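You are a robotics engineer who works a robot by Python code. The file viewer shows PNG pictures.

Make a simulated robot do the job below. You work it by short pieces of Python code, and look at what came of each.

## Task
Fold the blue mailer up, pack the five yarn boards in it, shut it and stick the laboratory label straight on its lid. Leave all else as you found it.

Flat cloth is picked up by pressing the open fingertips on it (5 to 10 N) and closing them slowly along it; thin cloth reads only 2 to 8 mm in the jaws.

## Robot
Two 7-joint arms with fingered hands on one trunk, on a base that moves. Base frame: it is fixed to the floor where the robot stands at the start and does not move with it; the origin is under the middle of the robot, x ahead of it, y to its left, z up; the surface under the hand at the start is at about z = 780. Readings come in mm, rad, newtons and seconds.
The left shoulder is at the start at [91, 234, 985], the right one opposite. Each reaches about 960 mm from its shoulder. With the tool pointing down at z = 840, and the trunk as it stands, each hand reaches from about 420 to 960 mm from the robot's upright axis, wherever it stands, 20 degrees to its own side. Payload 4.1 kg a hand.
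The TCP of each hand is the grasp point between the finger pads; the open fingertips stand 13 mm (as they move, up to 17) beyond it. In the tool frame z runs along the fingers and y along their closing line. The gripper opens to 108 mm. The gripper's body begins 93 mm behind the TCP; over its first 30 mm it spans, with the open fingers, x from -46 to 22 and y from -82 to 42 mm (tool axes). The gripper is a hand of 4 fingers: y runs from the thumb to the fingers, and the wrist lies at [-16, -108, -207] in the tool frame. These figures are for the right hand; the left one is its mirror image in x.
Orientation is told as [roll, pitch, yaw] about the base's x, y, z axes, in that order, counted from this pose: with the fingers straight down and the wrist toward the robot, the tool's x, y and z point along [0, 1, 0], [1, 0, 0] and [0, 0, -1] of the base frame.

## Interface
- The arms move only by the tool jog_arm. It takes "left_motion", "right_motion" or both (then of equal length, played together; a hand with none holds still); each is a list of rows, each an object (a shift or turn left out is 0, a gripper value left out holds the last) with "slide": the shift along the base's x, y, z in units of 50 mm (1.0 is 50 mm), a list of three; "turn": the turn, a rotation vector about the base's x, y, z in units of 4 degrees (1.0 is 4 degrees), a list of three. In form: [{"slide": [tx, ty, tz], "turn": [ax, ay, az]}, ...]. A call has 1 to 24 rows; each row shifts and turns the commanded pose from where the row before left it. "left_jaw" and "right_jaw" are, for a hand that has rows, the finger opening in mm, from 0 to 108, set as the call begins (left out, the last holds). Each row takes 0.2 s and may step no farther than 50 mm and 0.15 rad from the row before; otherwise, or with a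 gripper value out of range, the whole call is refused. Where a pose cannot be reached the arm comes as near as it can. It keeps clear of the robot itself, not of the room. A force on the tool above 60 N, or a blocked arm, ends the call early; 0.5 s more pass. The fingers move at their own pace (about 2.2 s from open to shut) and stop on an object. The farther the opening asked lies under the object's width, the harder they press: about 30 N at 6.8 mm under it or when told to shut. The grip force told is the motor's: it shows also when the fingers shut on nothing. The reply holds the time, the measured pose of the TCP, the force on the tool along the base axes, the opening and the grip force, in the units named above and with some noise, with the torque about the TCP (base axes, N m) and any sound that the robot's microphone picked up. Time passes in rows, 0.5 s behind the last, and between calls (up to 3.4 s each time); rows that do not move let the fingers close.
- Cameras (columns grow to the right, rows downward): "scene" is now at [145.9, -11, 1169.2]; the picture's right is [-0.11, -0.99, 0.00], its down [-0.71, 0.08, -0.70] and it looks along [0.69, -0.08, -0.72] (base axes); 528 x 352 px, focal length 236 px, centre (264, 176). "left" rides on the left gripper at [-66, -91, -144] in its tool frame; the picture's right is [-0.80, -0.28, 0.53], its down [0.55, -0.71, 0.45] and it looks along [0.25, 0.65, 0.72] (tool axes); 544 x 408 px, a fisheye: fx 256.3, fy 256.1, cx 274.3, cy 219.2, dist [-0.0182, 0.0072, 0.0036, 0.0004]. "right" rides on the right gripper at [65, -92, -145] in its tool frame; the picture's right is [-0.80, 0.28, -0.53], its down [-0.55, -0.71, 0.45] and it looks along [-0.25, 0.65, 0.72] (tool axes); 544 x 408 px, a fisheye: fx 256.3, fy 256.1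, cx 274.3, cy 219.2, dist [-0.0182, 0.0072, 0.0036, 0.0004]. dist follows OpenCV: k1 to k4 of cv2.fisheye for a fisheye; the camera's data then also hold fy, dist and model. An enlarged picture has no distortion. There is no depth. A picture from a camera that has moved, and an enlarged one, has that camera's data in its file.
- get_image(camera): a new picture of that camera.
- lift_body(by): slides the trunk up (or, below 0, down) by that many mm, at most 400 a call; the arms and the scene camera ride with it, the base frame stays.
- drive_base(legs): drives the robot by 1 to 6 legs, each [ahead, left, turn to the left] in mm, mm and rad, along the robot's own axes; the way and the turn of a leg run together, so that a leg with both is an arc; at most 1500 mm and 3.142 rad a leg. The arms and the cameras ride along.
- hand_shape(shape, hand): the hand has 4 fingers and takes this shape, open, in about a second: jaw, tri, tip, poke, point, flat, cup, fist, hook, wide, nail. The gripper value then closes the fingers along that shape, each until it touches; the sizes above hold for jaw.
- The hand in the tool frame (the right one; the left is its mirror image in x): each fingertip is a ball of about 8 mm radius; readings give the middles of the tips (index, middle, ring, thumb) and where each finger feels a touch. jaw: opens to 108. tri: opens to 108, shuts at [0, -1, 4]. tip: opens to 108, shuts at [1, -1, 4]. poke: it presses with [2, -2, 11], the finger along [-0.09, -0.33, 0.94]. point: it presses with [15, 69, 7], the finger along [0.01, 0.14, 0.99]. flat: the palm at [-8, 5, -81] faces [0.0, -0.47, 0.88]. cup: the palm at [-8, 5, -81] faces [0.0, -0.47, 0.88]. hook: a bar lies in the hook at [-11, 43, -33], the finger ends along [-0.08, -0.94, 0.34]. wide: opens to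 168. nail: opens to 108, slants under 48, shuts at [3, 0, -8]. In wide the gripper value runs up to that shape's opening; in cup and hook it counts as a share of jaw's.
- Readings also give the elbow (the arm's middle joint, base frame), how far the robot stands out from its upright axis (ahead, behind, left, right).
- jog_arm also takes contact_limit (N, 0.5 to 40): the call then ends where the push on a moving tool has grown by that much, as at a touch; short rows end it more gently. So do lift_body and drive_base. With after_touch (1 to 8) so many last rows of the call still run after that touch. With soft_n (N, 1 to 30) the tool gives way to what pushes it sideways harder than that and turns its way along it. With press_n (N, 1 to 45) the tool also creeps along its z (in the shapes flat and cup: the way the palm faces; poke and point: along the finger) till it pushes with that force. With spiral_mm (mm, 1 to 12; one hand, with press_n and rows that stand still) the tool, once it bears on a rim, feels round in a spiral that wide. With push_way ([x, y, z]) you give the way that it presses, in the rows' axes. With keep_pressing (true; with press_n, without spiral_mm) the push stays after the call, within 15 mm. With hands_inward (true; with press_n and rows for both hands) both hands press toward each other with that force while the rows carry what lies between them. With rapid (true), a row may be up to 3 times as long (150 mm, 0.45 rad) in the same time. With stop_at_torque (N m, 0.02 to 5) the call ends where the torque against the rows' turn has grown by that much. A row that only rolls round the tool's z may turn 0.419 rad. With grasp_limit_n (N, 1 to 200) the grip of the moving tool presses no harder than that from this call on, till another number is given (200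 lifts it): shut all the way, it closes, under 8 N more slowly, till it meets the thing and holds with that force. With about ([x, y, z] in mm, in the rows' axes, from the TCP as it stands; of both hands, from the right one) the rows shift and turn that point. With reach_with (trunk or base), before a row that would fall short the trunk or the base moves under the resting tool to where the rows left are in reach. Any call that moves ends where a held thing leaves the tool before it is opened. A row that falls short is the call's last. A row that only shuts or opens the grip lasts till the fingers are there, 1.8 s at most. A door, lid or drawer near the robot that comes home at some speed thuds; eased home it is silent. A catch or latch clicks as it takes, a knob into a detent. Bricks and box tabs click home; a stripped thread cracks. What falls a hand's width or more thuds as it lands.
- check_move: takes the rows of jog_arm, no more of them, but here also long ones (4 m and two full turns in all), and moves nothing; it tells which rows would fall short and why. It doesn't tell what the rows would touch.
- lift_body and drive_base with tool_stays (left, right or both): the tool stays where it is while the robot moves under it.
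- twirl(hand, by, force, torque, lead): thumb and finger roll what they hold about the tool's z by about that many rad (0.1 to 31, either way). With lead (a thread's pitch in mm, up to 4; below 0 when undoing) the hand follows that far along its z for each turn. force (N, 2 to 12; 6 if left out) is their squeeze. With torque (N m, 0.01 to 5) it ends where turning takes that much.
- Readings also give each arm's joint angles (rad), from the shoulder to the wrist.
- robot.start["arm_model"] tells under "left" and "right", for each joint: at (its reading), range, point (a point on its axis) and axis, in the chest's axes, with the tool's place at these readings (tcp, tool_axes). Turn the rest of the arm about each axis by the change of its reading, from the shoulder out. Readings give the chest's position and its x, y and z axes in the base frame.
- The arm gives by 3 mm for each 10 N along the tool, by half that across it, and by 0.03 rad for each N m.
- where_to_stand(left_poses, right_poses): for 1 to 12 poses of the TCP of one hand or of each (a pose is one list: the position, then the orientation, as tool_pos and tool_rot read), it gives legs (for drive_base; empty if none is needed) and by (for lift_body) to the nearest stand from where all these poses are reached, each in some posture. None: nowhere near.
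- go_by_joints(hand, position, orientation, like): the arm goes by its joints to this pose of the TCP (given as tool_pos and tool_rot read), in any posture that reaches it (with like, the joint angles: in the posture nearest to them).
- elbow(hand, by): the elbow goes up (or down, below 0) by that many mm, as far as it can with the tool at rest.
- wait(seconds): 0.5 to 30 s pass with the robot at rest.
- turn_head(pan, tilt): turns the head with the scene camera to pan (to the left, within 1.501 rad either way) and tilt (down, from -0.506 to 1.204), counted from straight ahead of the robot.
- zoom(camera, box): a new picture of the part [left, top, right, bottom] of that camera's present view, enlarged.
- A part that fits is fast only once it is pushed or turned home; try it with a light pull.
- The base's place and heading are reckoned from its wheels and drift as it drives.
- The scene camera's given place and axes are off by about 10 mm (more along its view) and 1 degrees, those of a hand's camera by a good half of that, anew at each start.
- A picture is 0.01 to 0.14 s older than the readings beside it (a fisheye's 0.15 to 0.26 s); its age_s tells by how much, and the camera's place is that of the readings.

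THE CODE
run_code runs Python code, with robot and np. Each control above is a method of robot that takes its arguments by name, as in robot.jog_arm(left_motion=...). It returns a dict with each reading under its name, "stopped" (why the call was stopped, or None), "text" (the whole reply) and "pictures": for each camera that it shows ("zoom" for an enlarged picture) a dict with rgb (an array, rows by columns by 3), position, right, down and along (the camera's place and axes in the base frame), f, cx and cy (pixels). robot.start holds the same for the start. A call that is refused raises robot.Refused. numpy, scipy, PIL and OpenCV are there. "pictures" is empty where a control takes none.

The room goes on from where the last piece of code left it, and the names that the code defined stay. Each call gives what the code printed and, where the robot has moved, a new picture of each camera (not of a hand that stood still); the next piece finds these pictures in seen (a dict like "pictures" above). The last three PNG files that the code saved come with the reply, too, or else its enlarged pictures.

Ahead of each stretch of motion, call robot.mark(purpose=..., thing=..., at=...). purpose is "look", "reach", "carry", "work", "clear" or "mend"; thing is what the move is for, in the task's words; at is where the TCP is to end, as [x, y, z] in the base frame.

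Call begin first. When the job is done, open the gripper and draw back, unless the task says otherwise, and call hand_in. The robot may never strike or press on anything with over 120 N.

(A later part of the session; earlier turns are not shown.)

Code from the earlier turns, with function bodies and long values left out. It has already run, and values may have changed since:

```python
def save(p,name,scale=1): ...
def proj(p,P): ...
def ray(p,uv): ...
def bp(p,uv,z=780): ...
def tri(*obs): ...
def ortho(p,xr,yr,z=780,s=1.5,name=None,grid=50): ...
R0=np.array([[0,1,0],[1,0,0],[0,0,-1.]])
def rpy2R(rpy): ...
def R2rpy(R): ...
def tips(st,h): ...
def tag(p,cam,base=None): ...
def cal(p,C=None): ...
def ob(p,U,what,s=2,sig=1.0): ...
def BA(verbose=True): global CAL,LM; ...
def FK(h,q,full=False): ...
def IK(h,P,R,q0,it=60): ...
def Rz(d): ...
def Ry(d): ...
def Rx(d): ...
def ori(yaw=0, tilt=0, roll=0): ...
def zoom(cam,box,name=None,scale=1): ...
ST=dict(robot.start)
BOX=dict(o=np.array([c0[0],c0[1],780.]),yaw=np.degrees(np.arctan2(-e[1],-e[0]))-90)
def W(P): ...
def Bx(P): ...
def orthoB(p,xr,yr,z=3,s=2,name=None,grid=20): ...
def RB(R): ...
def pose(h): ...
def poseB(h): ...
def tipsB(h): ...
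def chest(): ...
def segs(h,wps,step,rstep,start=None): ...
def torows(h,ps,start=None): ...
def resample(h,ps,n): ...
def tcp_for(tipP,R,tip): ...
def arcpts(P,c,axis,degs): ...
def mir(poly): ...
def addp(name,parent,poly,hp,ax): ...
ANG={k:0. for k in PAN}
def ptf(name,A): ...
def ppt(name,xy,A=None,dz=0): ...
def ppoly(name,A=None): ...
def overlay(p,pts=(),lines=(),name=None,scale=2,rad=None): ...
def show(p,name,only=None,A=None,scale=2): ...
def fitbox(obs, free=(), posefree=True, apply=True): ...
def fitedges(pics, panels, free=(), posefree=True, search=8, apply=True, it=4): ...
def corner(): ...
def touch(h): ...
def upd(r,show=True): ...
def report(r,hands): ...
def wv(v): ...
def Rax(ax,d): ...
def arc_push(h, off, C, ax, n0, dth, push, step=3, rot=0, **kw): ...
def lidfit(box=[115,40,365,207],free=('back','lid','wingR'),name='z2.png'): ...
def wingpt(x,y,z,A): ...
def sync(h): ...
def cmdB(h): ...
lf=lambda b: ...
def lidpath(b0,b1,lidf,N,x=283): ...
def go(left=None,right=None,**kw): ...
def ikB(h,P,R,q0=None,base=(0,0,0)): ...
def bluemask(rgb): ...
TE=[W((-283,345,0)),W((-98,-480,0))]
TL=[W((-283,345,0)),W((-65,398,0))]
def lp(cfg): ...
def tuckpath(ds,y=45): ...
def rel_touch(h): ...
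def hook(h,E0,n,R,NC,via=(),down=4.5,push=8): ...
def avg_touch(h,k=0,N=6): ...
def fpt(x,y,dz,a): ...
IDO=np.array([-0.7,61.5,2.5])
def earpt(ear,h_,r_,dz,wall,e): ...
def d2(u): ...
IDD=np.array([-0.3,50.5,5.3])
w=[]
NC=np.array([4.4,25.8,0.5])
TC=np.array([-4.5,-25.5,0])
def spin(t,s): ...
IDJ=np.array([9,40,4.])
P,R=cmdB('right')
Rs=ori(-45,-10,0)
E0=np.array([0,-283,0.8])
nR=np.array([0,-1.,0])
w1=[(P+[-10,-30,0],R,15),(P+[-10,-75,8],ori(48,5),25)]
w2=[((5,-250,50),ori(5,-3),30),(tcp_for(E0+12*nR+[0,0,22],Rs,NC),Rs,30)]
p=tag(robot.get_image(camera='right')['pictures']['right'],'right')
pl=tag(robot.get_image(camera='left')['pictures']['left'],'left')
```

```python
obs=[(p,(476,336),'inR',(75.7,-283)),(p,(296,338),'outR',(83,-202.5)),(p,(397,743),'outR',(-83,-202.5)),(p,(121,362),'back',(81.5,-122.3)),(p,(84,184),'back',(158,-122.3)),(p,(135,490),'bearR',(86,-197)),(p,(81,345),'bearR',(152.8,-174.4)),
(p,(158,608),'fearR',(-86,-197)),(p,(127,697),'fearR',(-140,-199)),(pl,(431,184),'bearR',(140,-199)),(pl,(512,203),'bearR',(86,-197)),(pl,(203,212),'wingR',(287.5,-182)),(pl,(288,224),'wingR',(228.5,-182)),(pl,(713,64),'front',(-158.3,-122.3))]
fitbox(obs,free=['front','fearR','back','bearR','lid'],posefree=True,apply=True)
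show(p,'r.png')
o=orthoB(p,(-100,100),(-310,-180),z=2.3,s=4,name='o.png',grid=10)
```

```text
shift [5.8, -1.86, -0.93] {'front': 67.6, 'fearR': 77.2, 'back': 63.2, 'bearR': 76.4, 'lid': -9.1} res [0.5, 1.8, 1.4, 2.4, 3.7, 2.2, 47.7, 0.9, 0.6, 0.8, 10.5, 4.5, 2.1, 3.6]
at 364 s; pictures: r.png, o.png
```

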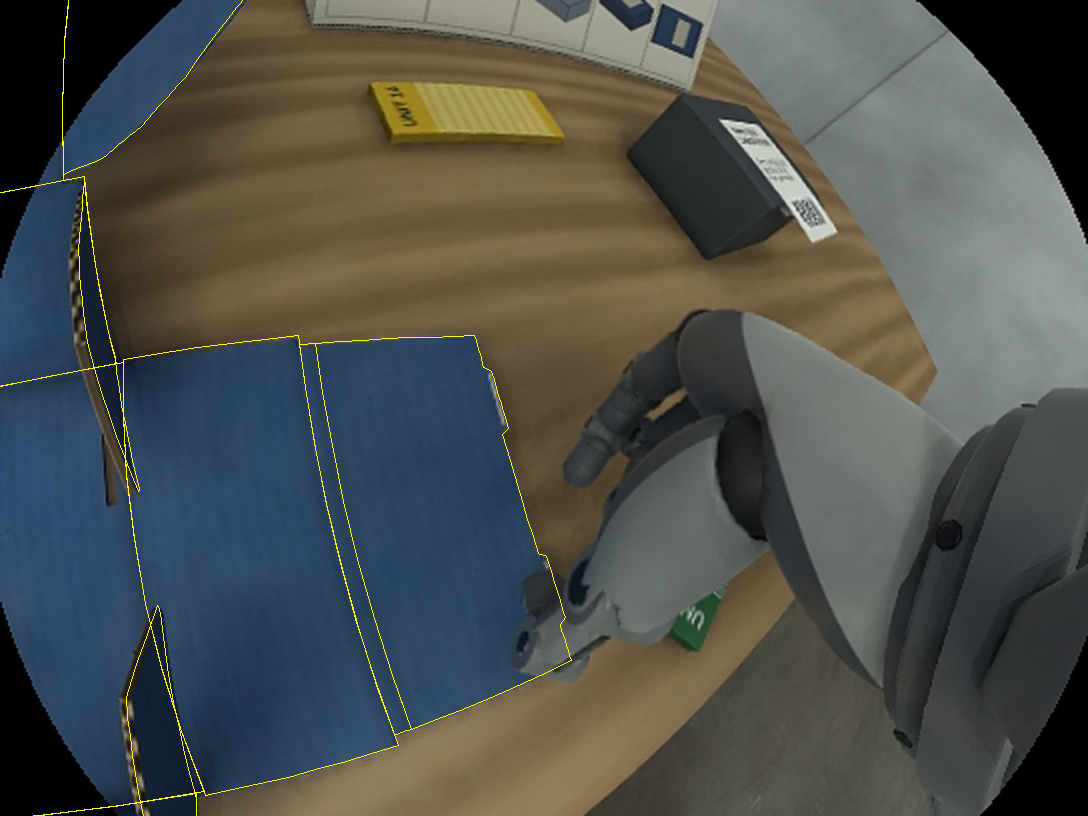

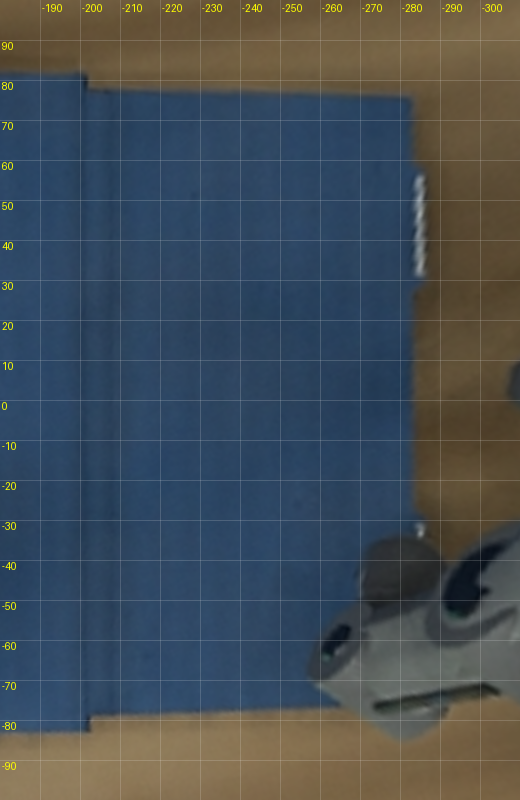

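```python
E0=np.array([0,-283.5,0.8])
robot.mark(purpose='reach',thing='edge of the right side panel',at=W(tcp_for(E0,Rs,NC)).tolist())
r=hook('right',E0,nR,Rs,NC,down=4.5,push=9)
P,R=poseB('right'); print('NC at',P+R@NC)
```

```text
t=366.3 stopped in row 7 (right hand): the force on the tool changed by as much as was asked; the commanded pose now lies on the row's line, as far along as the tool got
  left F [-2.5  1.2 43.4]
  right P [ -19.4 -275.6    5.2] rpy [  0.1  10.  -45. ] F [-0.03, 0.22, 1.5] w 39.6 g 0.2 lag [-0.  -0.  -0.4] touch [[0.7, -290.5, -0.4], None, None, None]
[[3.6, 25.4, 1.2], None, None, None] [-0.8  4.9 -8. ]
t=368.0 
  left F [-2.1  1.2 43. ]
  right P [ -20.1 -269.3    5.5] rpy [ -0.1   9.9 -45.2] F [-0.15, -1.64, 4.77] w 39.5 g 0.1 lag [-0.1  0.3 -1.4] touch [[0.4, -284.0, -0.5], None, None, None]
[[4.2, 25.5, 1.6], None, None, None] [-0.4  5.3 -8.4]
t=370.5 
  left F [-1.5  2.  42.6]
  right P [ -20.7 -266.     5.5] rpy [ -0.2   9.6 -45.6] F [-2.69, -7.25, 6.33] w 40.3 g 0.0 lag [ 0.3  1.2 -1.9] touch [[1.4, -282.3, 0.9], None, None, None]
[[4.4, 27.5, 0.0], None, None, None] [ 1.4  3.8 -7.2]
NC at [   0.2 -281.     0.7]
at 371 s; pictures: scene, right
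```

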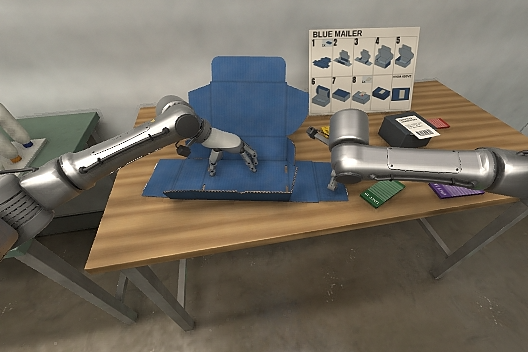

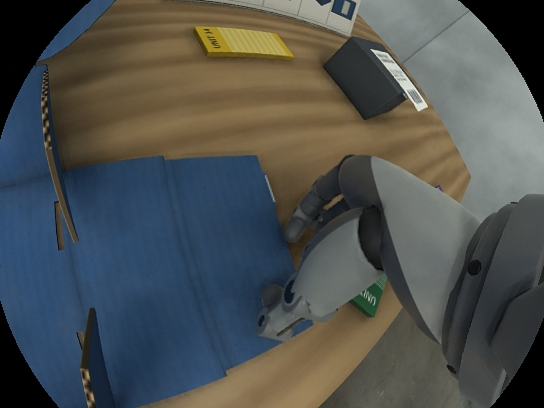

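```python
Cs=np.array([0,-206,2.3]); axR=np.array([-1.,0,0])
robot.mark(purpose='work',thing='right side panel of the mailer',at=W(tcp_for([0,-206,80],Rs,NC)).tolist())
fr=arc_push('right',NC,Cs,axR,nR,16,10,step=2.2)
print(ST.get('right_touch'))
zz=zoom('right',[130,130,340,340],'z1.png',1)
```

```text
t=372.8 
  left F [-2.2  0.8 43.8]
  right P [ -20.1 -263.9   27.7] rpy [ -0.2  10.  -45.6] F [1.87, -10.4, 2.1] w 40.8 g 0.0 lag [-0.3  1.6 -0.8] touch [[1.0, -278.8, 24.4], None, None, None]
   angle 15.6 radius 75.7 (was 75.1) Fr 10.58 Ft -0.78
[[4.6, 25.6, -1.2], None, None, None]
at 373 s; pictures: scene, right, z1.png
```

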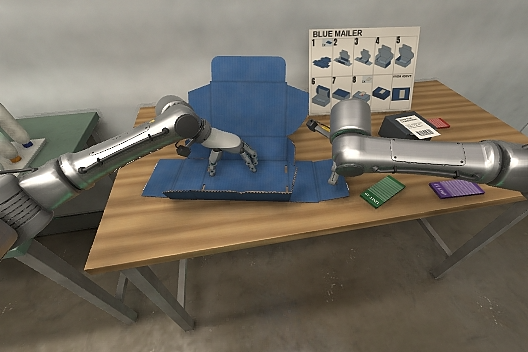

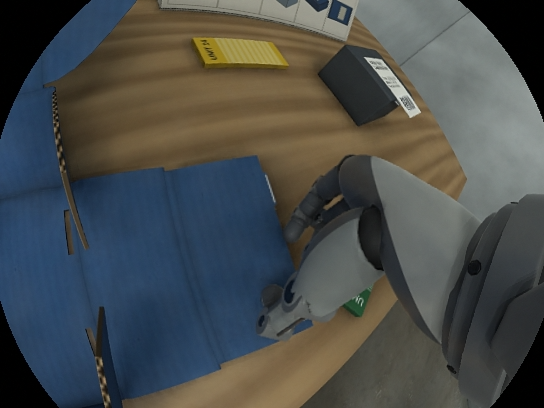

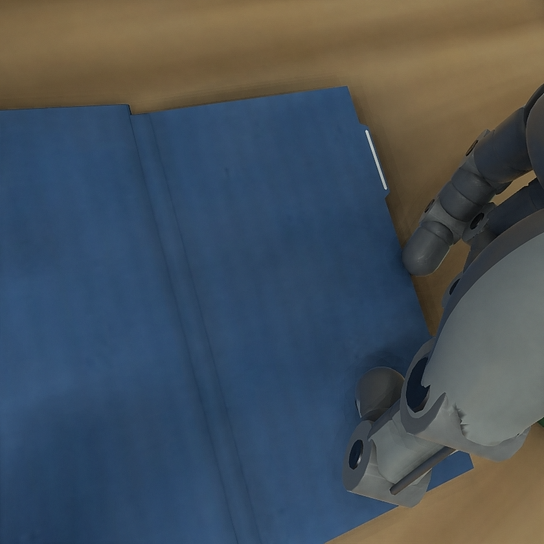

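```python
for k in range(4):
    fr=arc_push('right',NC,Cs,axR,nR,16,10,step=3,rot=6)
    print(ST.get('right_touch'))
    if fr<5: break
zz=zoom('right',[60,100,340,380],'z1.png',1)
```

```text
t=374.8 
  left F [-1.8  2.2 43.5]
  right P [ -20.8 -253.6   46.2] rpy [ -4.1   5.7 -45.9] F [0.4, -7.66, 3.7] w 39.0 g 0.1 lag [-0.1  1.2 -1.1] touch [[-0.6, -267.8, 45.1], None, None, None]
   angle 32.8 radius 74.9 (was 75.7) Fr 8.44 Ft -1.04
[[4.5, 24.3, -1.6], None, None, None]
t=376.7 
  left F [-1.3  0.8 42.8]
  right P [ -19.8 -240.2   59.1] rpy [ -8.4   1.4 -46. ] F [-0.67, -5.13, 4.9] w 39.7 g 0.1 lag [ 0.   0.7 -1.4] touch [[0.5, -254.5, 59.9], None, None, None]
   angle 47.9 radius 74.2 (was 74.9) Fr 7.08 Ft -0.52
[[4.5, 24.4, -2.1], None, None, None]
t=378.4 
  left F [-2.2  1.3 43. ]
  right P [ -20.2 -219.6   69.9] rpy [-12.3  -3.  -46.2] F [-1.14, -3.88, 4.4] w 39.2 g 0.1 lag [ 0.1  0.5 -1.2] touch [[-0.3, -234.3, 71.5], None, None, None]
   angle 66.5 radius 73.6 (was 74.2) Fr 5.58 Ft -1.81
[[4.0, 24.5, -1.2], None, None, None]
t=380.4 
  left F [-1.6  1.7 43. ]
  right P [ -20.3 -199.1   73. ] rpy [-16.6  -7.2 -45.4] F [0.75, -1.67, 5.7] w 39.5 g 0.0 lag [-0.2  0.  -1.6] touch [[0.1, -213.8, 77.0], None, None, None]
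   angle 83.2 radius 72.7 (was 73.6) Fr 5.86 Ft -0.98
[[3.8, 25.1, -2.0], None, None, None]
at 380 s; pictures: scene, right, z1.png
```

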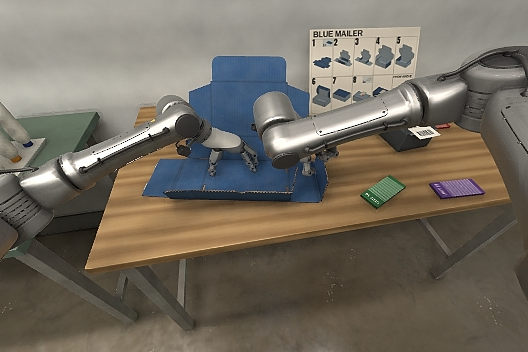

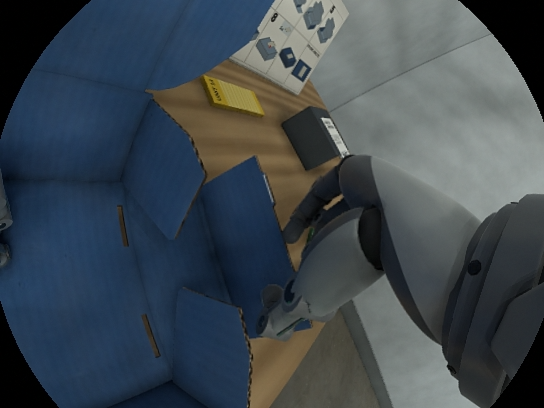

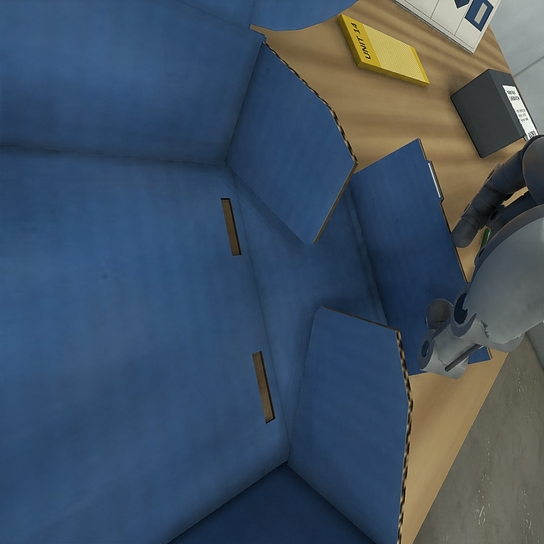

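```python
p=tag(seen['right'],'right')
ANG['spineR']=40; ANG['inR']=43
obs=[(zz,d2((419,139)),'inR',(75.7,-283)),(zz,d2((227,163)),'back',(81.5,-122.3)),(zz,d2((288,460)),'front',(-81.5,-122.3)),(zz,d2((314,243)),'bearR',(86,-197)),(zz,d2((356,163)),'bearR',(140,-199)),(zz,d2((265,42)),'back',(158,-122.3)),
(zz,d2((320,308)),'fearR',(-86,-197)),(zz,d2((398,331)),'fearR',(-140,-199)),(zz,d2((409,402)),'fearR',(-152.8,-174.4)),(zz,d2((490,359)),'inR',(-75.7,-283))]
fitbox(obs,free=['front','fearR','back','bearR','spineR','inR'],posefree=True,apply=False)
show(zz,'z1.png',scale=1)
ILJ=np.array([-9,61,4.]); TLJ=np.array([7,-61,2.])
RL=ori(0,15)
for b in [(130,215,44),(130,168,44),(90,168,44)]:
    P=tcp_for(b,RL,ILJ); q,t=ikB('left',P,RL); print(b,P.round(),'thumb',(P+RL@TLJ).round(),np.round(q,2).tolist(),t)
for yw,tl,ro,b in [(0,0,35,(25,-252,48)),(0,10,35,(25,-200,95)),(5,25,25,(20,-120,130)),(10,28,15,(15,-75,112)),(12,14,5,(22,-64,89)),(15,0,0,(20,-68,60)),(50,5,0,(5,-68,60)),(90,5,0,(0,-68,60))]:
    R=ori(yw,tl,ro); P=tcp_for(b,R,IDO); q,t=ikB('right',P,R); print((yw,tl,ro),'thumb',(P+R@[-7,-61.5,2]).round(),'cam',(P+R@[65,-92,-145]).round(),np.round(q,2).tolist(),t)
```

```text
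shift [-2.9, 1.35, 0.59] {'front': 67.5, 'fearR': 78.3, 'back': 62.9, 'bearR': 77.4, 'spineR': 3.2, 'inR': 83.5} res [1.0, 0.7, 0.9, 2.8, 2.0, 5.7, 1.0, 1.6, 4.5, 0.8]
(130, 215, 44) [ 70. 224.  32.] thumb [ 12. 231.  14.] [0.75, 0.73, -0.81, 1.79, 0.38, -1.12, 0.92] err 0/0 margin 0.72(j4) elbow [-366.  419.  125.] wrist [-88. 240. 204.]
(130, 168, 44) [ 70. 177.  32.] thumb [ 12. 184.  14.] [0.78, 0.66, -0.85, 1.8, 0.32, -1.19, 0.97] err 0/0 margin 0.71(j4) elbow [-348.  394.  117.] wrist [-88. 193. 204.]
(90, 168, 44) [ 30. 177.  32.] thumb [-28. 184.  14.] [0.72, 0.7, -0.85, 1.94, 0.29, -1.25, 1.01] err 0/0 margin 0.57(j4) elbow [-371.  411.  110.] wrist [-128.  193.  204.]
(0, 0, 35) thumb [ -98. -257.   45.] cam [-128. -283.  207.] [0.73, 1.53, -1.25, 2.26, 0.38, -0.49, 2.0] err 0/0 margin 0.26(j4) elbow [-342. -640.  317.] wrist [-145. -385.  211.]
(0, 10, 35) thumb [ -96. -205.   70.] cam [-154. -231.  224.] [0.72, 1.43, -1.18, 2.33, 0.13, -0.68, 2.11] err 0/0 margin 0.18(j4) elbow [-323. -629.  288.] wrist [-170. -333.  226.]
(5, 25, 25) thumb [ -90. -136.   76.] cam [-186. -141.  211.] [0.88, 1.21, -1.33, 2.38, -0.1, -1.05, 2.02] err 0/0 margin 0.13(j4) elbow [-256. -574.  250.] wrist [-202. -242.  224.]
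(10, 28, 15) thumb [ -90. -100.   53.] cam [-197.  -87.  181.] [0.96, 1.03, -1.43, 2.34, -0.13, -1.26, 1.9] err 0/0 margin 0.17(j4) elbow [-215. -522.  225.] wrist [-212. -185.  207.]
(12, 14, 5) thumb [-93. -95.  59.] cam [-171.  -51.  200.] [1.19, 0.98, -1.49, 2.33, 0.32, -1.38, 1.8] err 0/0 margin 0.18(j4) elbow [-175. -480.  279.] wrist [-181. -142.  249.]
(15, 0, 0) thumb [ -97. -106.   60.] cam [-145.  -44.  208.] [1.32, 0.97, -1.51, 2.26, 0.7, -1.32, 1.65] err 0/0 margin 0.25(j4) elbow [-164. -464.  318.] wrist [-140. -127.  269.]
(50, 5, 0) thumb [ -69. -166.   50.] cam [-152. -153.  194.] [1.28, 1.19, -1.57, 2.23, 0.71, -0.7, 1.02] err 0/0 margin 0.28(j4) elbow [-210. -536.  337.] wrist [-104. -221.  254.]
(90, 5, 0) thumb [   6. -191.   50.] cam [ -66. -234.  194.] [1.73, 1.05, -2.25, 1.67, -0.02, 0.5, 1.41] err 0/0 margin 0.32(j3) elbow [-179. -463.  435.] wrist [  15. -255.  254.]
at 380 s; pictures: z1.png
```

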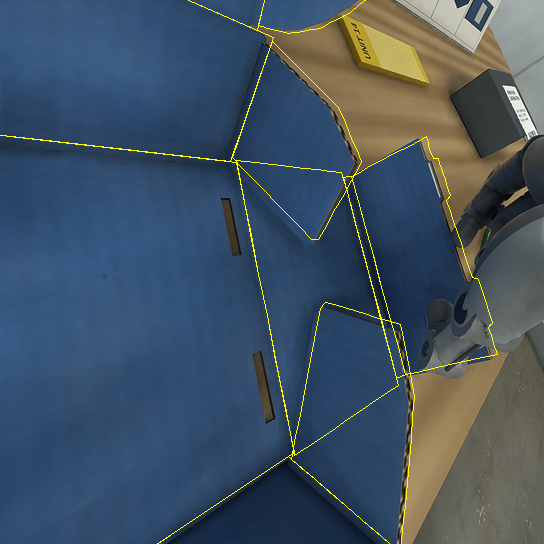

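```python
BOX['o']=W([-1.5,0.7,0]); BOX['yaw']+=0.3
ANG['spineR']=5; ANG['inR']=80
robot.mark(purpose='work',thing='mailer, held down by its right side panel',at=pose('right')[0].tolist())
P,R=cmdB('right')
r=go(right=[(P,R)],hold=5,press_n=12,push_way=wv([0,0.12,-0.99]),keep_pressing=True)
sync('left'); P,R=poseB('left'); print(P,np.degrees(R2rpy(R)))
RL=ori(0,15)
w=[(P+[-3,4,25],R,14),((0,130,48),ori(-72,4),35),((20,235,48),ori(-45,8),35),((52,245,40),ori(-18,13),25),(tcp_for((133,216,46),RL,ILJ),RL,20),(tcp_for((132,169,46),RL,ILJ),RL,16)]
robot.mark(purpose='reach',thing='back left ear of the mailer',at=W(w[-1][0]).tolist())
if poseB('right')[0][2]>66:
    r=go(left=w)
    print(tipsB('left'),ST['left_joint angles'])
    pl=tag(robot.get_image(camera='left')['pictures']['left'],'left'); show(pl,'l.png')
```

```text
t=381.7 
  left F [-0.6  0.7 42.4]
  right P [ -20.5 -199.    71.7] rpy [-16.5  -7.5 -45.9] F [-1.16, -2.6, 9.95] w 40.4 g 0.0 lag [ 0.   0.  -2.7] touch [[0.2, -213.8, 75.2], None, None, None]
[16.2 41.9 13.9] [  1.2  -1.7 -74.1]
t=386.2 
  left P [ 70.6 182.2  26.5] rpy [ -1.6 -13.3   0.7] F [0.61, 3.27, 5.1] w 108.1 g 0.1 lag [ 1.4 -4.2  7.6] touch [[103.1, 174.1, 69.3], None, None, [4.9, 185.8, 2.6]]
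  right F [-0.7 -1.8 11.7]
[[132.  174.   38.1]
 [131.1 192.9  35.1]
 [130.9 210.5  40.1]
 [ 10.2 189.   10.4]] [0.756, 0.654, -0.801, 1.822, 0.344, -1.213, 0.946]
at 386 s; pictures: scene, left, l.png
```

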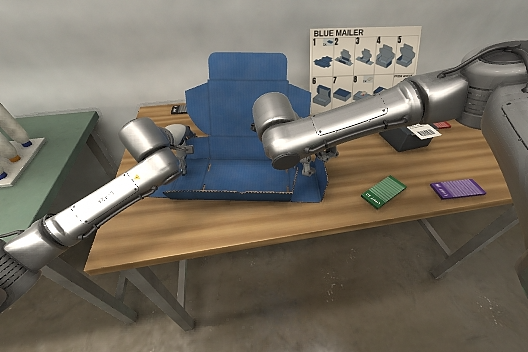

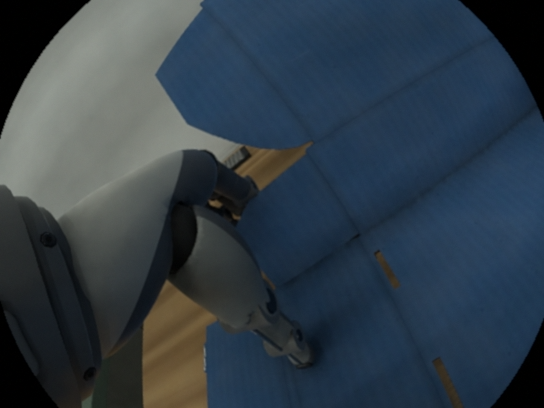

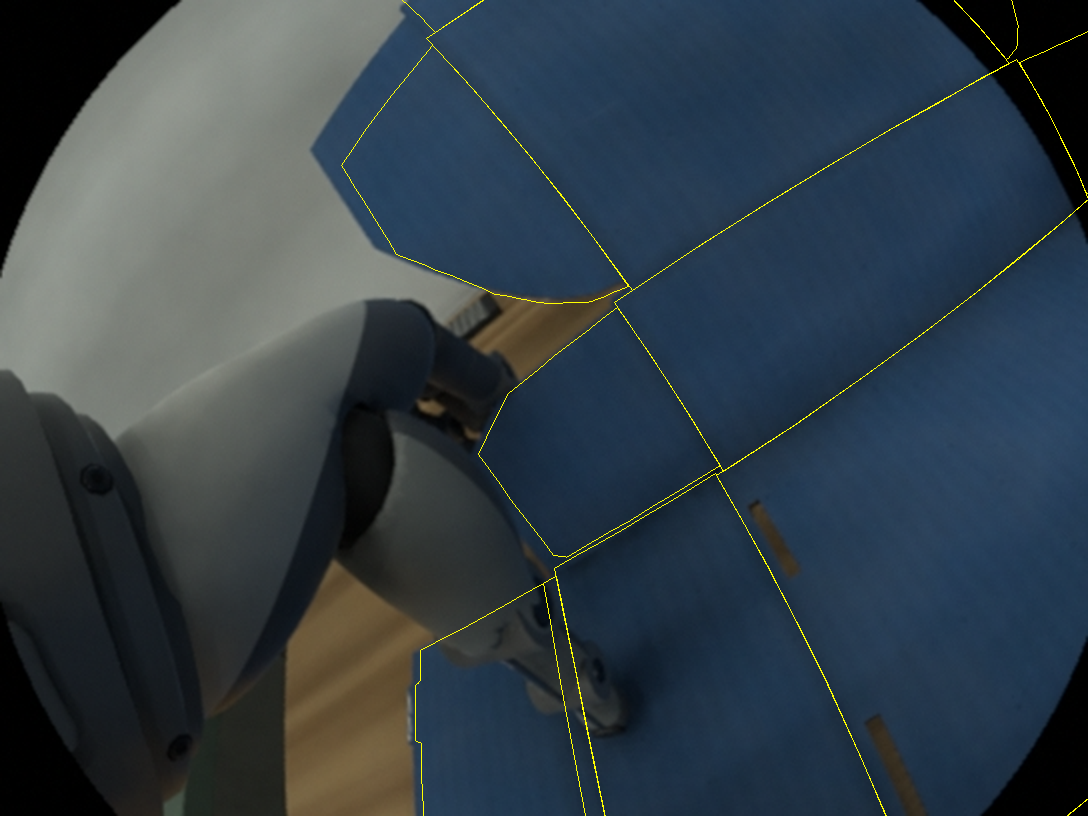

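```python
sync('left'); P,R=cmdB('left'); print(P)
robot.mark(purpose='work',thing='back wall of the mailer, held upright',at=W(P+[-24,-5,0]).tolist())
r=go(left=[(P+[0,0,7],RL,4),(P+[-23,-5,7],RL,7)])
sync('left'); P,R=cmdB('left')
r=go(left=[(P+[0,0,-5],RL,2.5)],hold=5,press_n=24,push_way=[0,0,-1],keep_pressing=True)
print(tipsB('left'))
ANG['back']=88
pl=tag(robot.get_image(camera='left')['pictures']['left'],'left'); show(pl,'l.png')
p=tag(robot.get_image(camera='right')['pictures']['right'],'right'); show(p,'r.png')
```

```text
[ 70.7 181.6  25. ]
t=388.6 
  left P [ 46.1 176.4  30.9] rpy [  0.1 -15.   -0.2] F [0.08, -0.31, 1.4] w 104.4 g 0.0 lag [1.7 0.2 1.1] touch [[75.0, 165.8, 73.9], None, None, None]
  right F [-1.7 -2.5 11.1]
t=390.6 
  left P [ 47.3 176.2  26.7] rpy [  0.4 -13.3  -0.6] F [4.94, 1.48, 22.25] w 106.1 g 0.0 lag [-0.  -0.2 -6.3] touch [[74.3, 164.4, 74.1], None, None, [-18.2, 180.5, 4.9]]
  right F [-1.4 -2.3 12.2]
[[ 99.1 167.7  33. ]
 [107.9 185.7  35.6]
 [108.  203.1  41.3]
 [-10.1 183.4  11.2]]
at 391 s; pictures: scene, left, l.png, r.png
```

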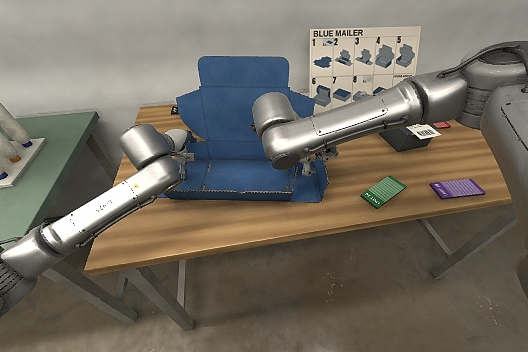

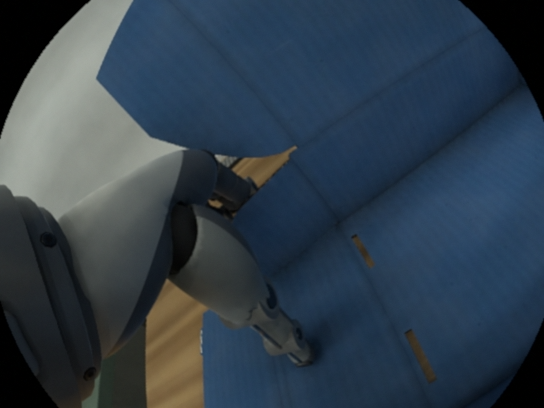

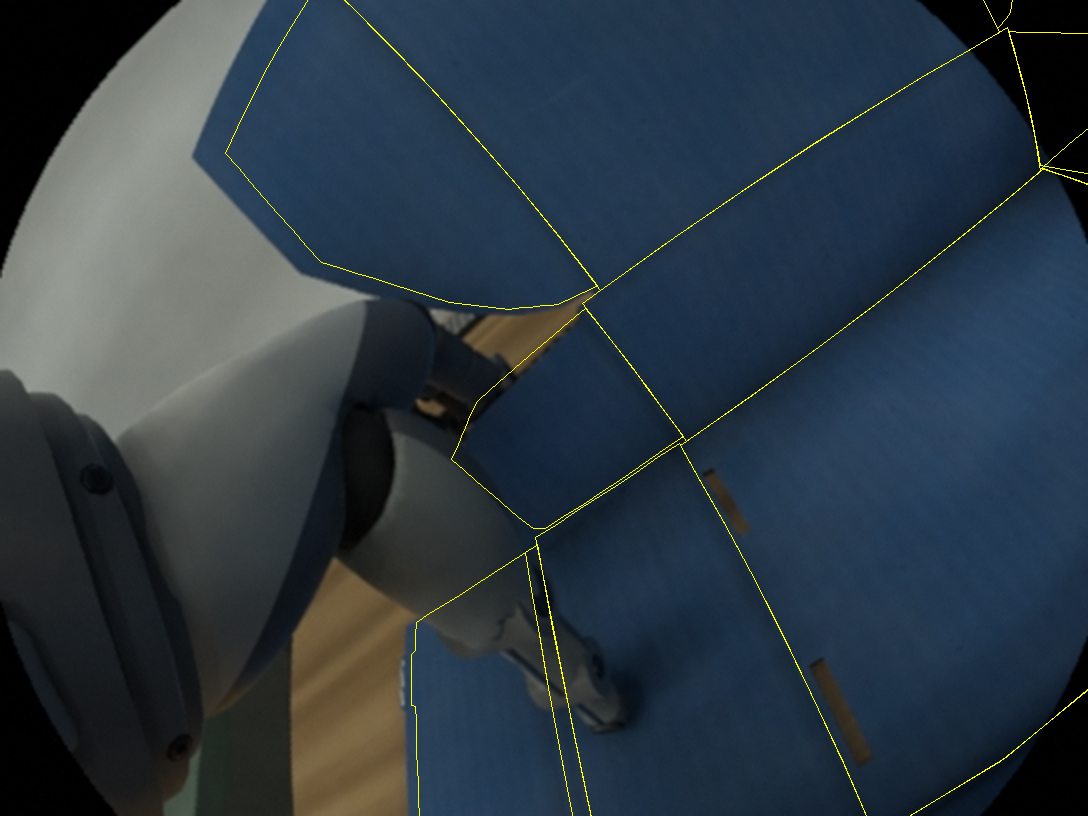

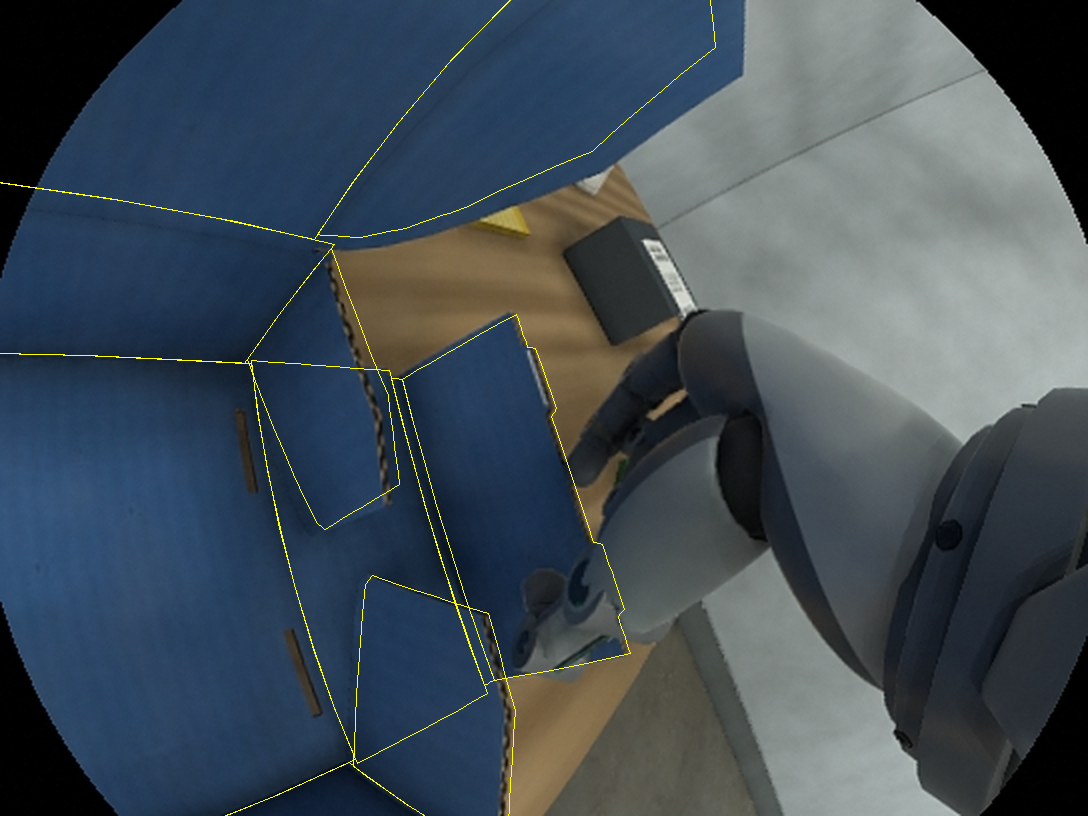

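```python
ANG['back']=91; ANG['lid']=-4
P,R=cmdB('left')
robot.mark(purpose='work',thing='mailer, held down',at=pose('left')[0].tolist())
r=go(left=[(P,R)],hold=3,press_n=30,push_way=[0,0,-1],keep_pressing=True)
sync('right'); P,R=poseB('right')
Ra=ori(-25,-5,10); Rb=ori(-5,-4,33); Rc=ori(0,-4,38)
w=[(P+[-2,-7,16],R,8),((-42,-255,97),Ra,25),(tcp_for((-10,-294,60),Rb,IDO),Rb,25),(tcp_for((-10,-272,32),Rc,IDO),Rc,16),(tcp_for((-10,-256,26),Rc,IDO),Rc,10)]
robot.mark(purpose='reach',thing='right side wall of the mailer',at=W(w[-1][0]).tolist())
r=go(right=w,right_jaw=108)
sync('right'); print(tipsB('right'),ST['right_joint angles'],Bx(np.array(ST['right_elbow'])))
ANG['inR']=43; ANG['spineR']=3
p=tag(robot.get_image(camera='right')['pictures']['right'],'right'); show(p,'r.png')
```

```text
t=392.0 
  left P [ 48.8 175.8  26.3] rpy [  0.6 -12.8  -0.9] F [6.9, 2.05, 28.67] w 105.3 g 0.1 lag [-0.2 -0.3 -8.2] touch [[72.6, 163.0, 73.7], None, None, [-17.3, 180.0, 3.1]]
  right F [ 0.  -2.4 11.6]
t=396.7 
  left F [ 9.4  2.2 28.5]
  right P [ -73.3 -257.7   31.3] rpy [38.   4.5  0.7] F [0.47, 0.19, -0.4] w 105.9 g 0.1 lag [2.2 0.7 1.4] touch None
[[ -12.7 -255.5   23.5]
 [ -74.5 -296.7   66. ]
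 [ -78.4 -314.8   62.8]
 [-134.9 -263.    29.7]] [0.829, 1.6, -1.48, 2.274, 0.159, -0.353, 2.241] [-349.9 -644.3  344.3]
at 397 s; pictures: scene, right, r.png
```

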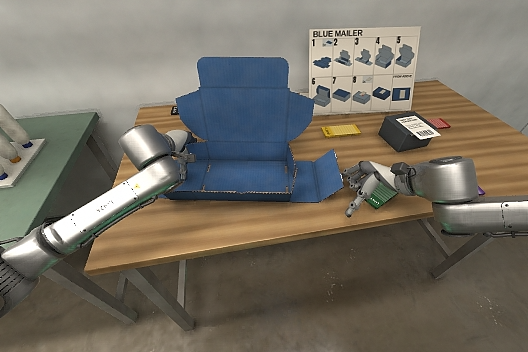

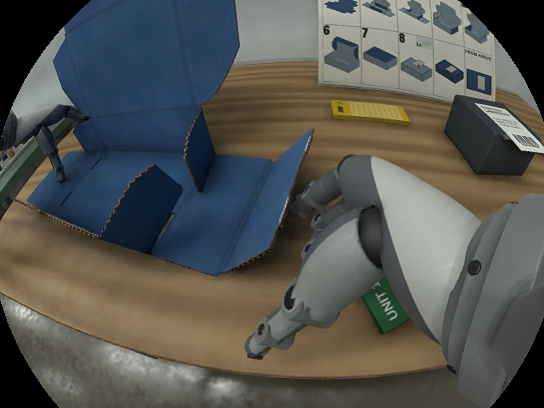

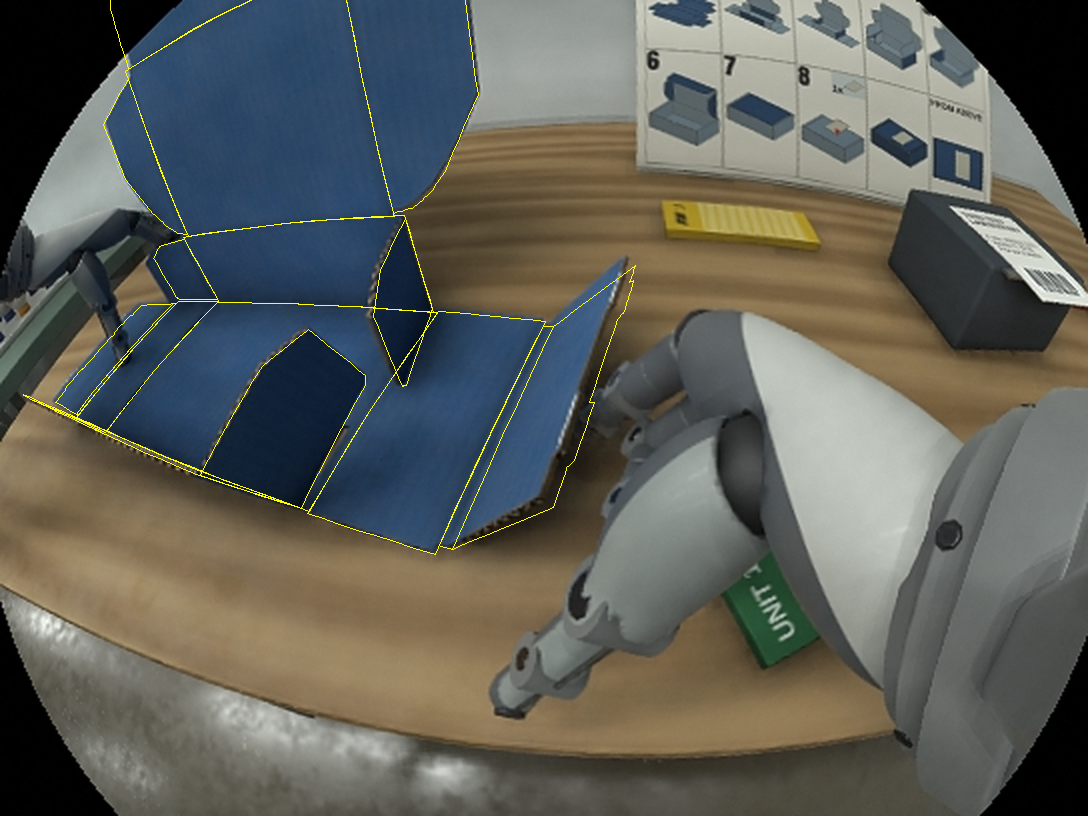

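```python
def sidept(sd,X,s,A_,dl,B_=5,dz=-9.3):
    A=dict(ANG); A['out'+sd]=A_; A['spine'+sd]=B_; A['in'+sd]=dl-B_
    return ppt('in'+sd,(X,(1 if sd=='L' else -1)*(209.3+s)),A,dz=dz)
w=[]
for A_,dl,s,ro in [(0,54,27,38),(3,63,25,38),(10,70,23,38),(20,73,22,36),(32,73,21,34),(46,72,20,32)]:
    R=ori(0,-4,ro); b=sidept('R',-10,s,A_,dl); print(b); w.append((tcp_for(b,R,IDO),R,5))
robot.mark(purpose='work',thing='right side wall of the mailer',at=W(w[-1][0]).tolist())
r=go(right=w,contact_limit=9)
print(tipsB('right'),ST['right_fingertips'][0])
ANG['outR']=46; ANG['spineR']=5; ANG['inR']=67
p=tag(robot.get_image(camera='right')['pictures']['right'],'right'); show(p,'r.png')
```

```text
[ -10.  -232.7   19.3]
[ -10.  -227.8   26.3]
[ -10.  -221.1   38.5]
[ -10.  -212.2   54. ]
[ -10.  -199.8   69.9]
[ -10.  -182.1   85. ]
t=402.0 
  left F [ 9.7  2.2 29. ]
  right P [ -71.6 -182.7   89.9] rpy [31.8  3.7 -0.5] F [-0.43, -2.08, 0.0] w 98.4 g 0.1 lag [ 0.4 -0.1  1.9] touch [[-13.0, -173.0, 78.8], None, None, None]
[[ -19.1 -179.7   83.2]
 [ -73.8 -217.8  128.6]
 [ -77.9 -236.   127.3]
 [-133.2 -187.3   88. ]] [1.2, 52.8, 4.6]
at 402 s; pictures: scene, right, r.png
```

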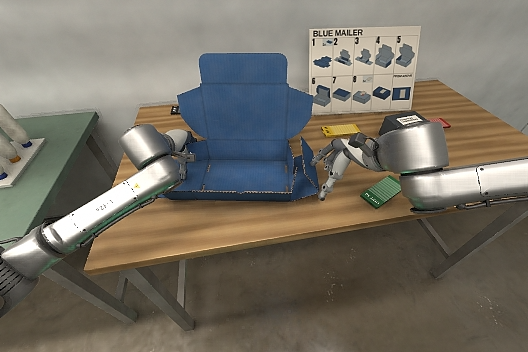

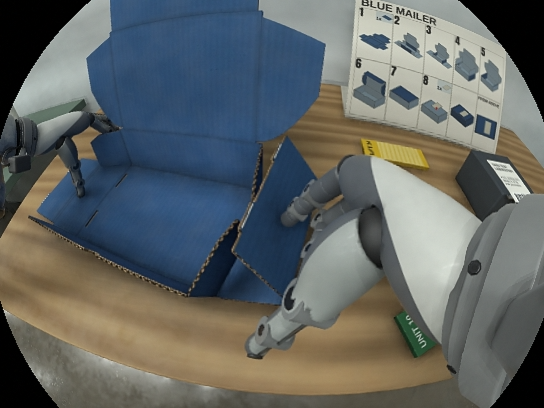

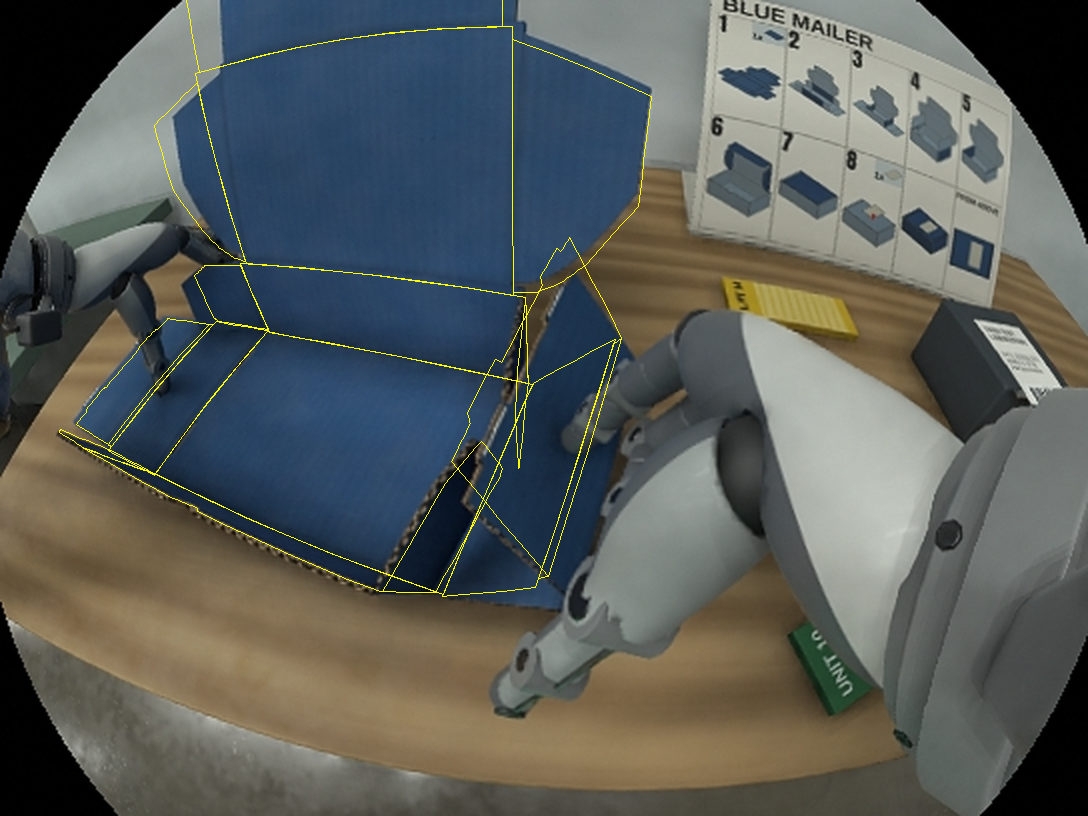

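```python
ANG['outR']=28; ANG['inR']=85
obs=[(p,(578,271),'inR',(75.7,-283)),(p,(464,499),'inR',(-75.7,-283)),(p,(637,362),'inR',(78.5,-209.3)),(p,(376,589),'front',(-158.3,-122.3)),(p,(432,591),'front',(-81.5,-122.3)),(p,(524,289),'back',(158,-122.3)),
(p,(651,89),'wingR',(287.5,-182)),(p,(173,117),'wingL',(287.5,182)),(p,(245,262),'lid',(158,114.5)),(p,(270,331),'base',(81.5,125.5)),(p,(57,437),'fearL',(-140,199)),(p,(474,440),'fearR',(-140,-199)),(p,(525,22),'lid',(317.8,-114.5))]
fitbox(obs,free=['front','fearR','back','lid','outR','inR'],posefree=True,apply=True)
show(p,'r.png')
zz=zoom('right',[170,120,340,320],'z1.png',1)
print(BOX, tipsB('right')[0], tipsB('left'))
```

```text
shift [-0.48, 2.62, 0.13] {'front': 67.6, 'fearR': 77.8, 'back': 86.8, 'lid': -7.3, 'outR': 31.4, 'inR': 89.3} res [3.2, 1.2, 0.9, 0.8, 0.7, 1.4, 1.3, 0.2, 1.6, 2.7, 3.5, 0.4, 2.2]
{'o': array([587.8, 236. , 780. ]), 'yaw': np.float64(-33.164896438134946)} [ -19.  -182.3   83.2] [[102.4 164.2  29.1]
 [109.  183.   32.1]
 [109.2 200.3  37.8]
 [-11.8 182.1   9. ]]
at 404 s; pictures: r.png, z1.png
```

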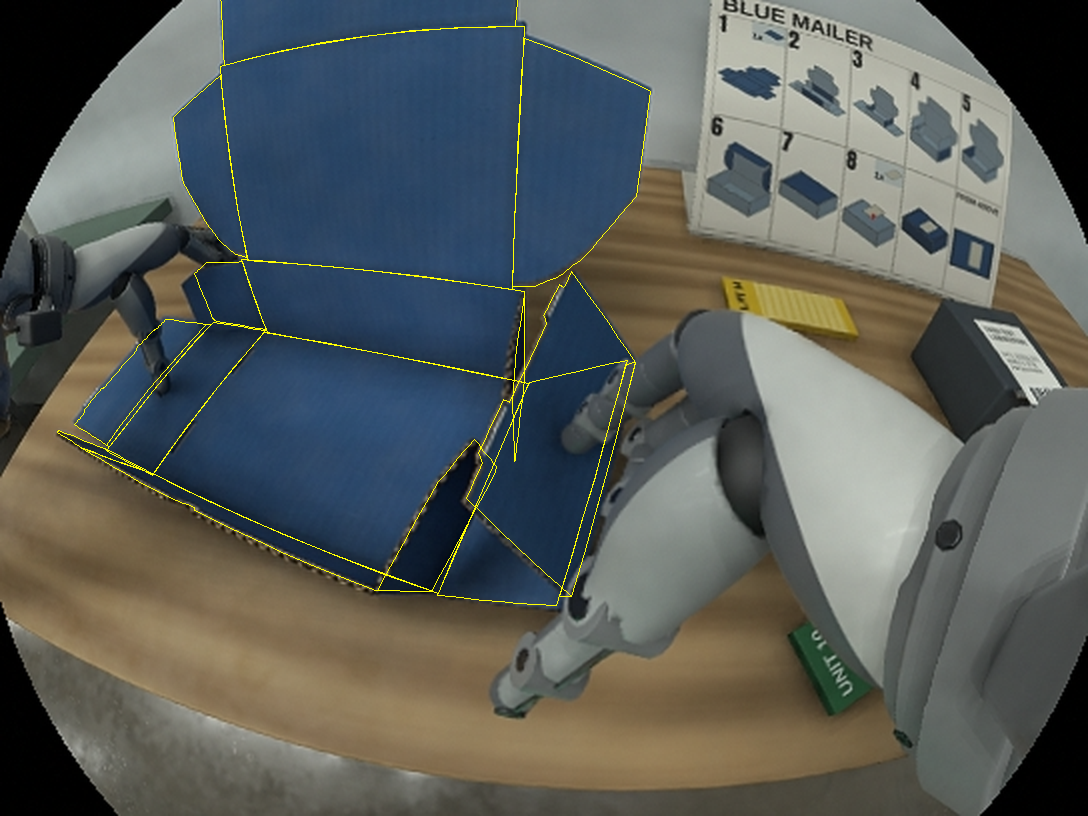

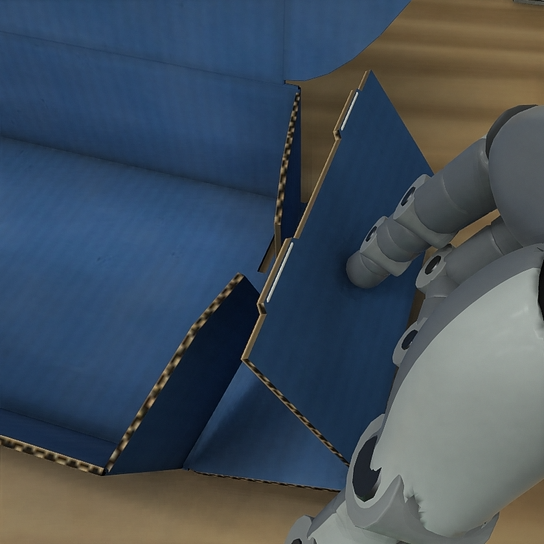

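```python
def outpt(sd,X,r_,A_,dz=-9.3):
    A=dict(ANG); A['out'+sd]=A_
    return ppt('out'+sd,(X,(1 if sd=='L' else -1)*(125.5+r_)),A,dz=dz)
w=[]
for b,ro in [((-8,-206,76),35),((-4,-226,56),40),((0,-223,31),45),((0,-210,19),46)]:
    R=ori(0,-4,ro); w.append((tcp_for(b,R,IDO),R,14))
robot.mark(purpose='reach',thing='right outer wall of the mailer',at=W(w[-1][0]).tolist())
r=go(right=w)
w=[]
for A_,r_,yw,tl,ro in [(22,78,0,-4,46),(34,76,-2,-2,44),(47,73,-5,0,40),(60,70,-9,3,35),(74,67,-14,7,29),(88,65,-18,10,24)]:
    R=ori(yw,tl,ro); b=outpt('R',0,r_,A_); P=tcp_for(b,R,IDO); print(b,'thumb',P+R@[-7,-61.5,2]); w.append((P,R,8))
go(right=w,check=True)
robot.mark(purpose='work',thing='right outer wall of the mailer',at=W(w[-1][0]).tolist())
r=go(right=w,contact_limit=7)
print(tipsB('right'),ST['right_fingertips'][0],ST['right_joint angles'])
ANG['outR']=88; ANG['spineR']=3; ANG['inR']=54; ANG['fearR']=90; ANG['bearR']=90
p=tag(robot.get_image(camera='right')['pictures']['right'],'right'); show(p,'r.png')
```

```text
t=406.5 
  left F [ 8.6  1.5 29.4]
  right P [ -61.6 -211.    25.4] rpy [45.7  4.  -0.5] F [0.04, -1.17, -0.6] w 99.2 g 0.1 lag [ 0.4 -0.3  0.1] touch [[-7.1, -207.4, 28.8], None, None, None]
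[   0.  -201.3   22.9] thumb [-123.  -206.    27.3]
[   0.  -193.7   37.1] thumb [-123.2 -194.3   37.4]
[   0.  -182.1   49.3] thumb [-123.  -176.5   45.7]
[   0.  -168.6   58.3] thumb [-122.  -154.7   48.6]
[   0.  -152.9   64.1] thumb [-119.5 -129.    46.6]
[   0.  -137.1   66.9] thumb [-116.7 -105.4   43.5]
16 rows: every row is in reach
right fingertips at the last pose, as now bent (base frame): [[510.0, 128.0, 844.0], [444.0, 160.0, 880.0], [426.0, 150.0, 880.0], [432.0, 211.0, 823.0]]
t=411.2 
  left F [ 9.1  1.4 28.8]
  right P [ -57.2 -118.7   56.6] rpy [ 23.8 -10.1 -18.5] F [0.6, -1.64, -0.5] w 101.1 g 0.0 lag [-1.   0.1  2.2] touch [[-6.6, -125.9, 59.9], None, None, [-106.3, -115.1, 77.7]]
[[  -7.1 -132.6   60.2]
 [ -77.8 -142.7   98.2]
 [ -87.3 -158.9   98.5]
 [-115.4 -105.4   40.8]] [0.2, 51.7, 6.2] [1.087, 1.007, -1.548, 2.445, 0.18, -1.6, 2.384]
at 411 s; pictures: scene, right, r.png
```

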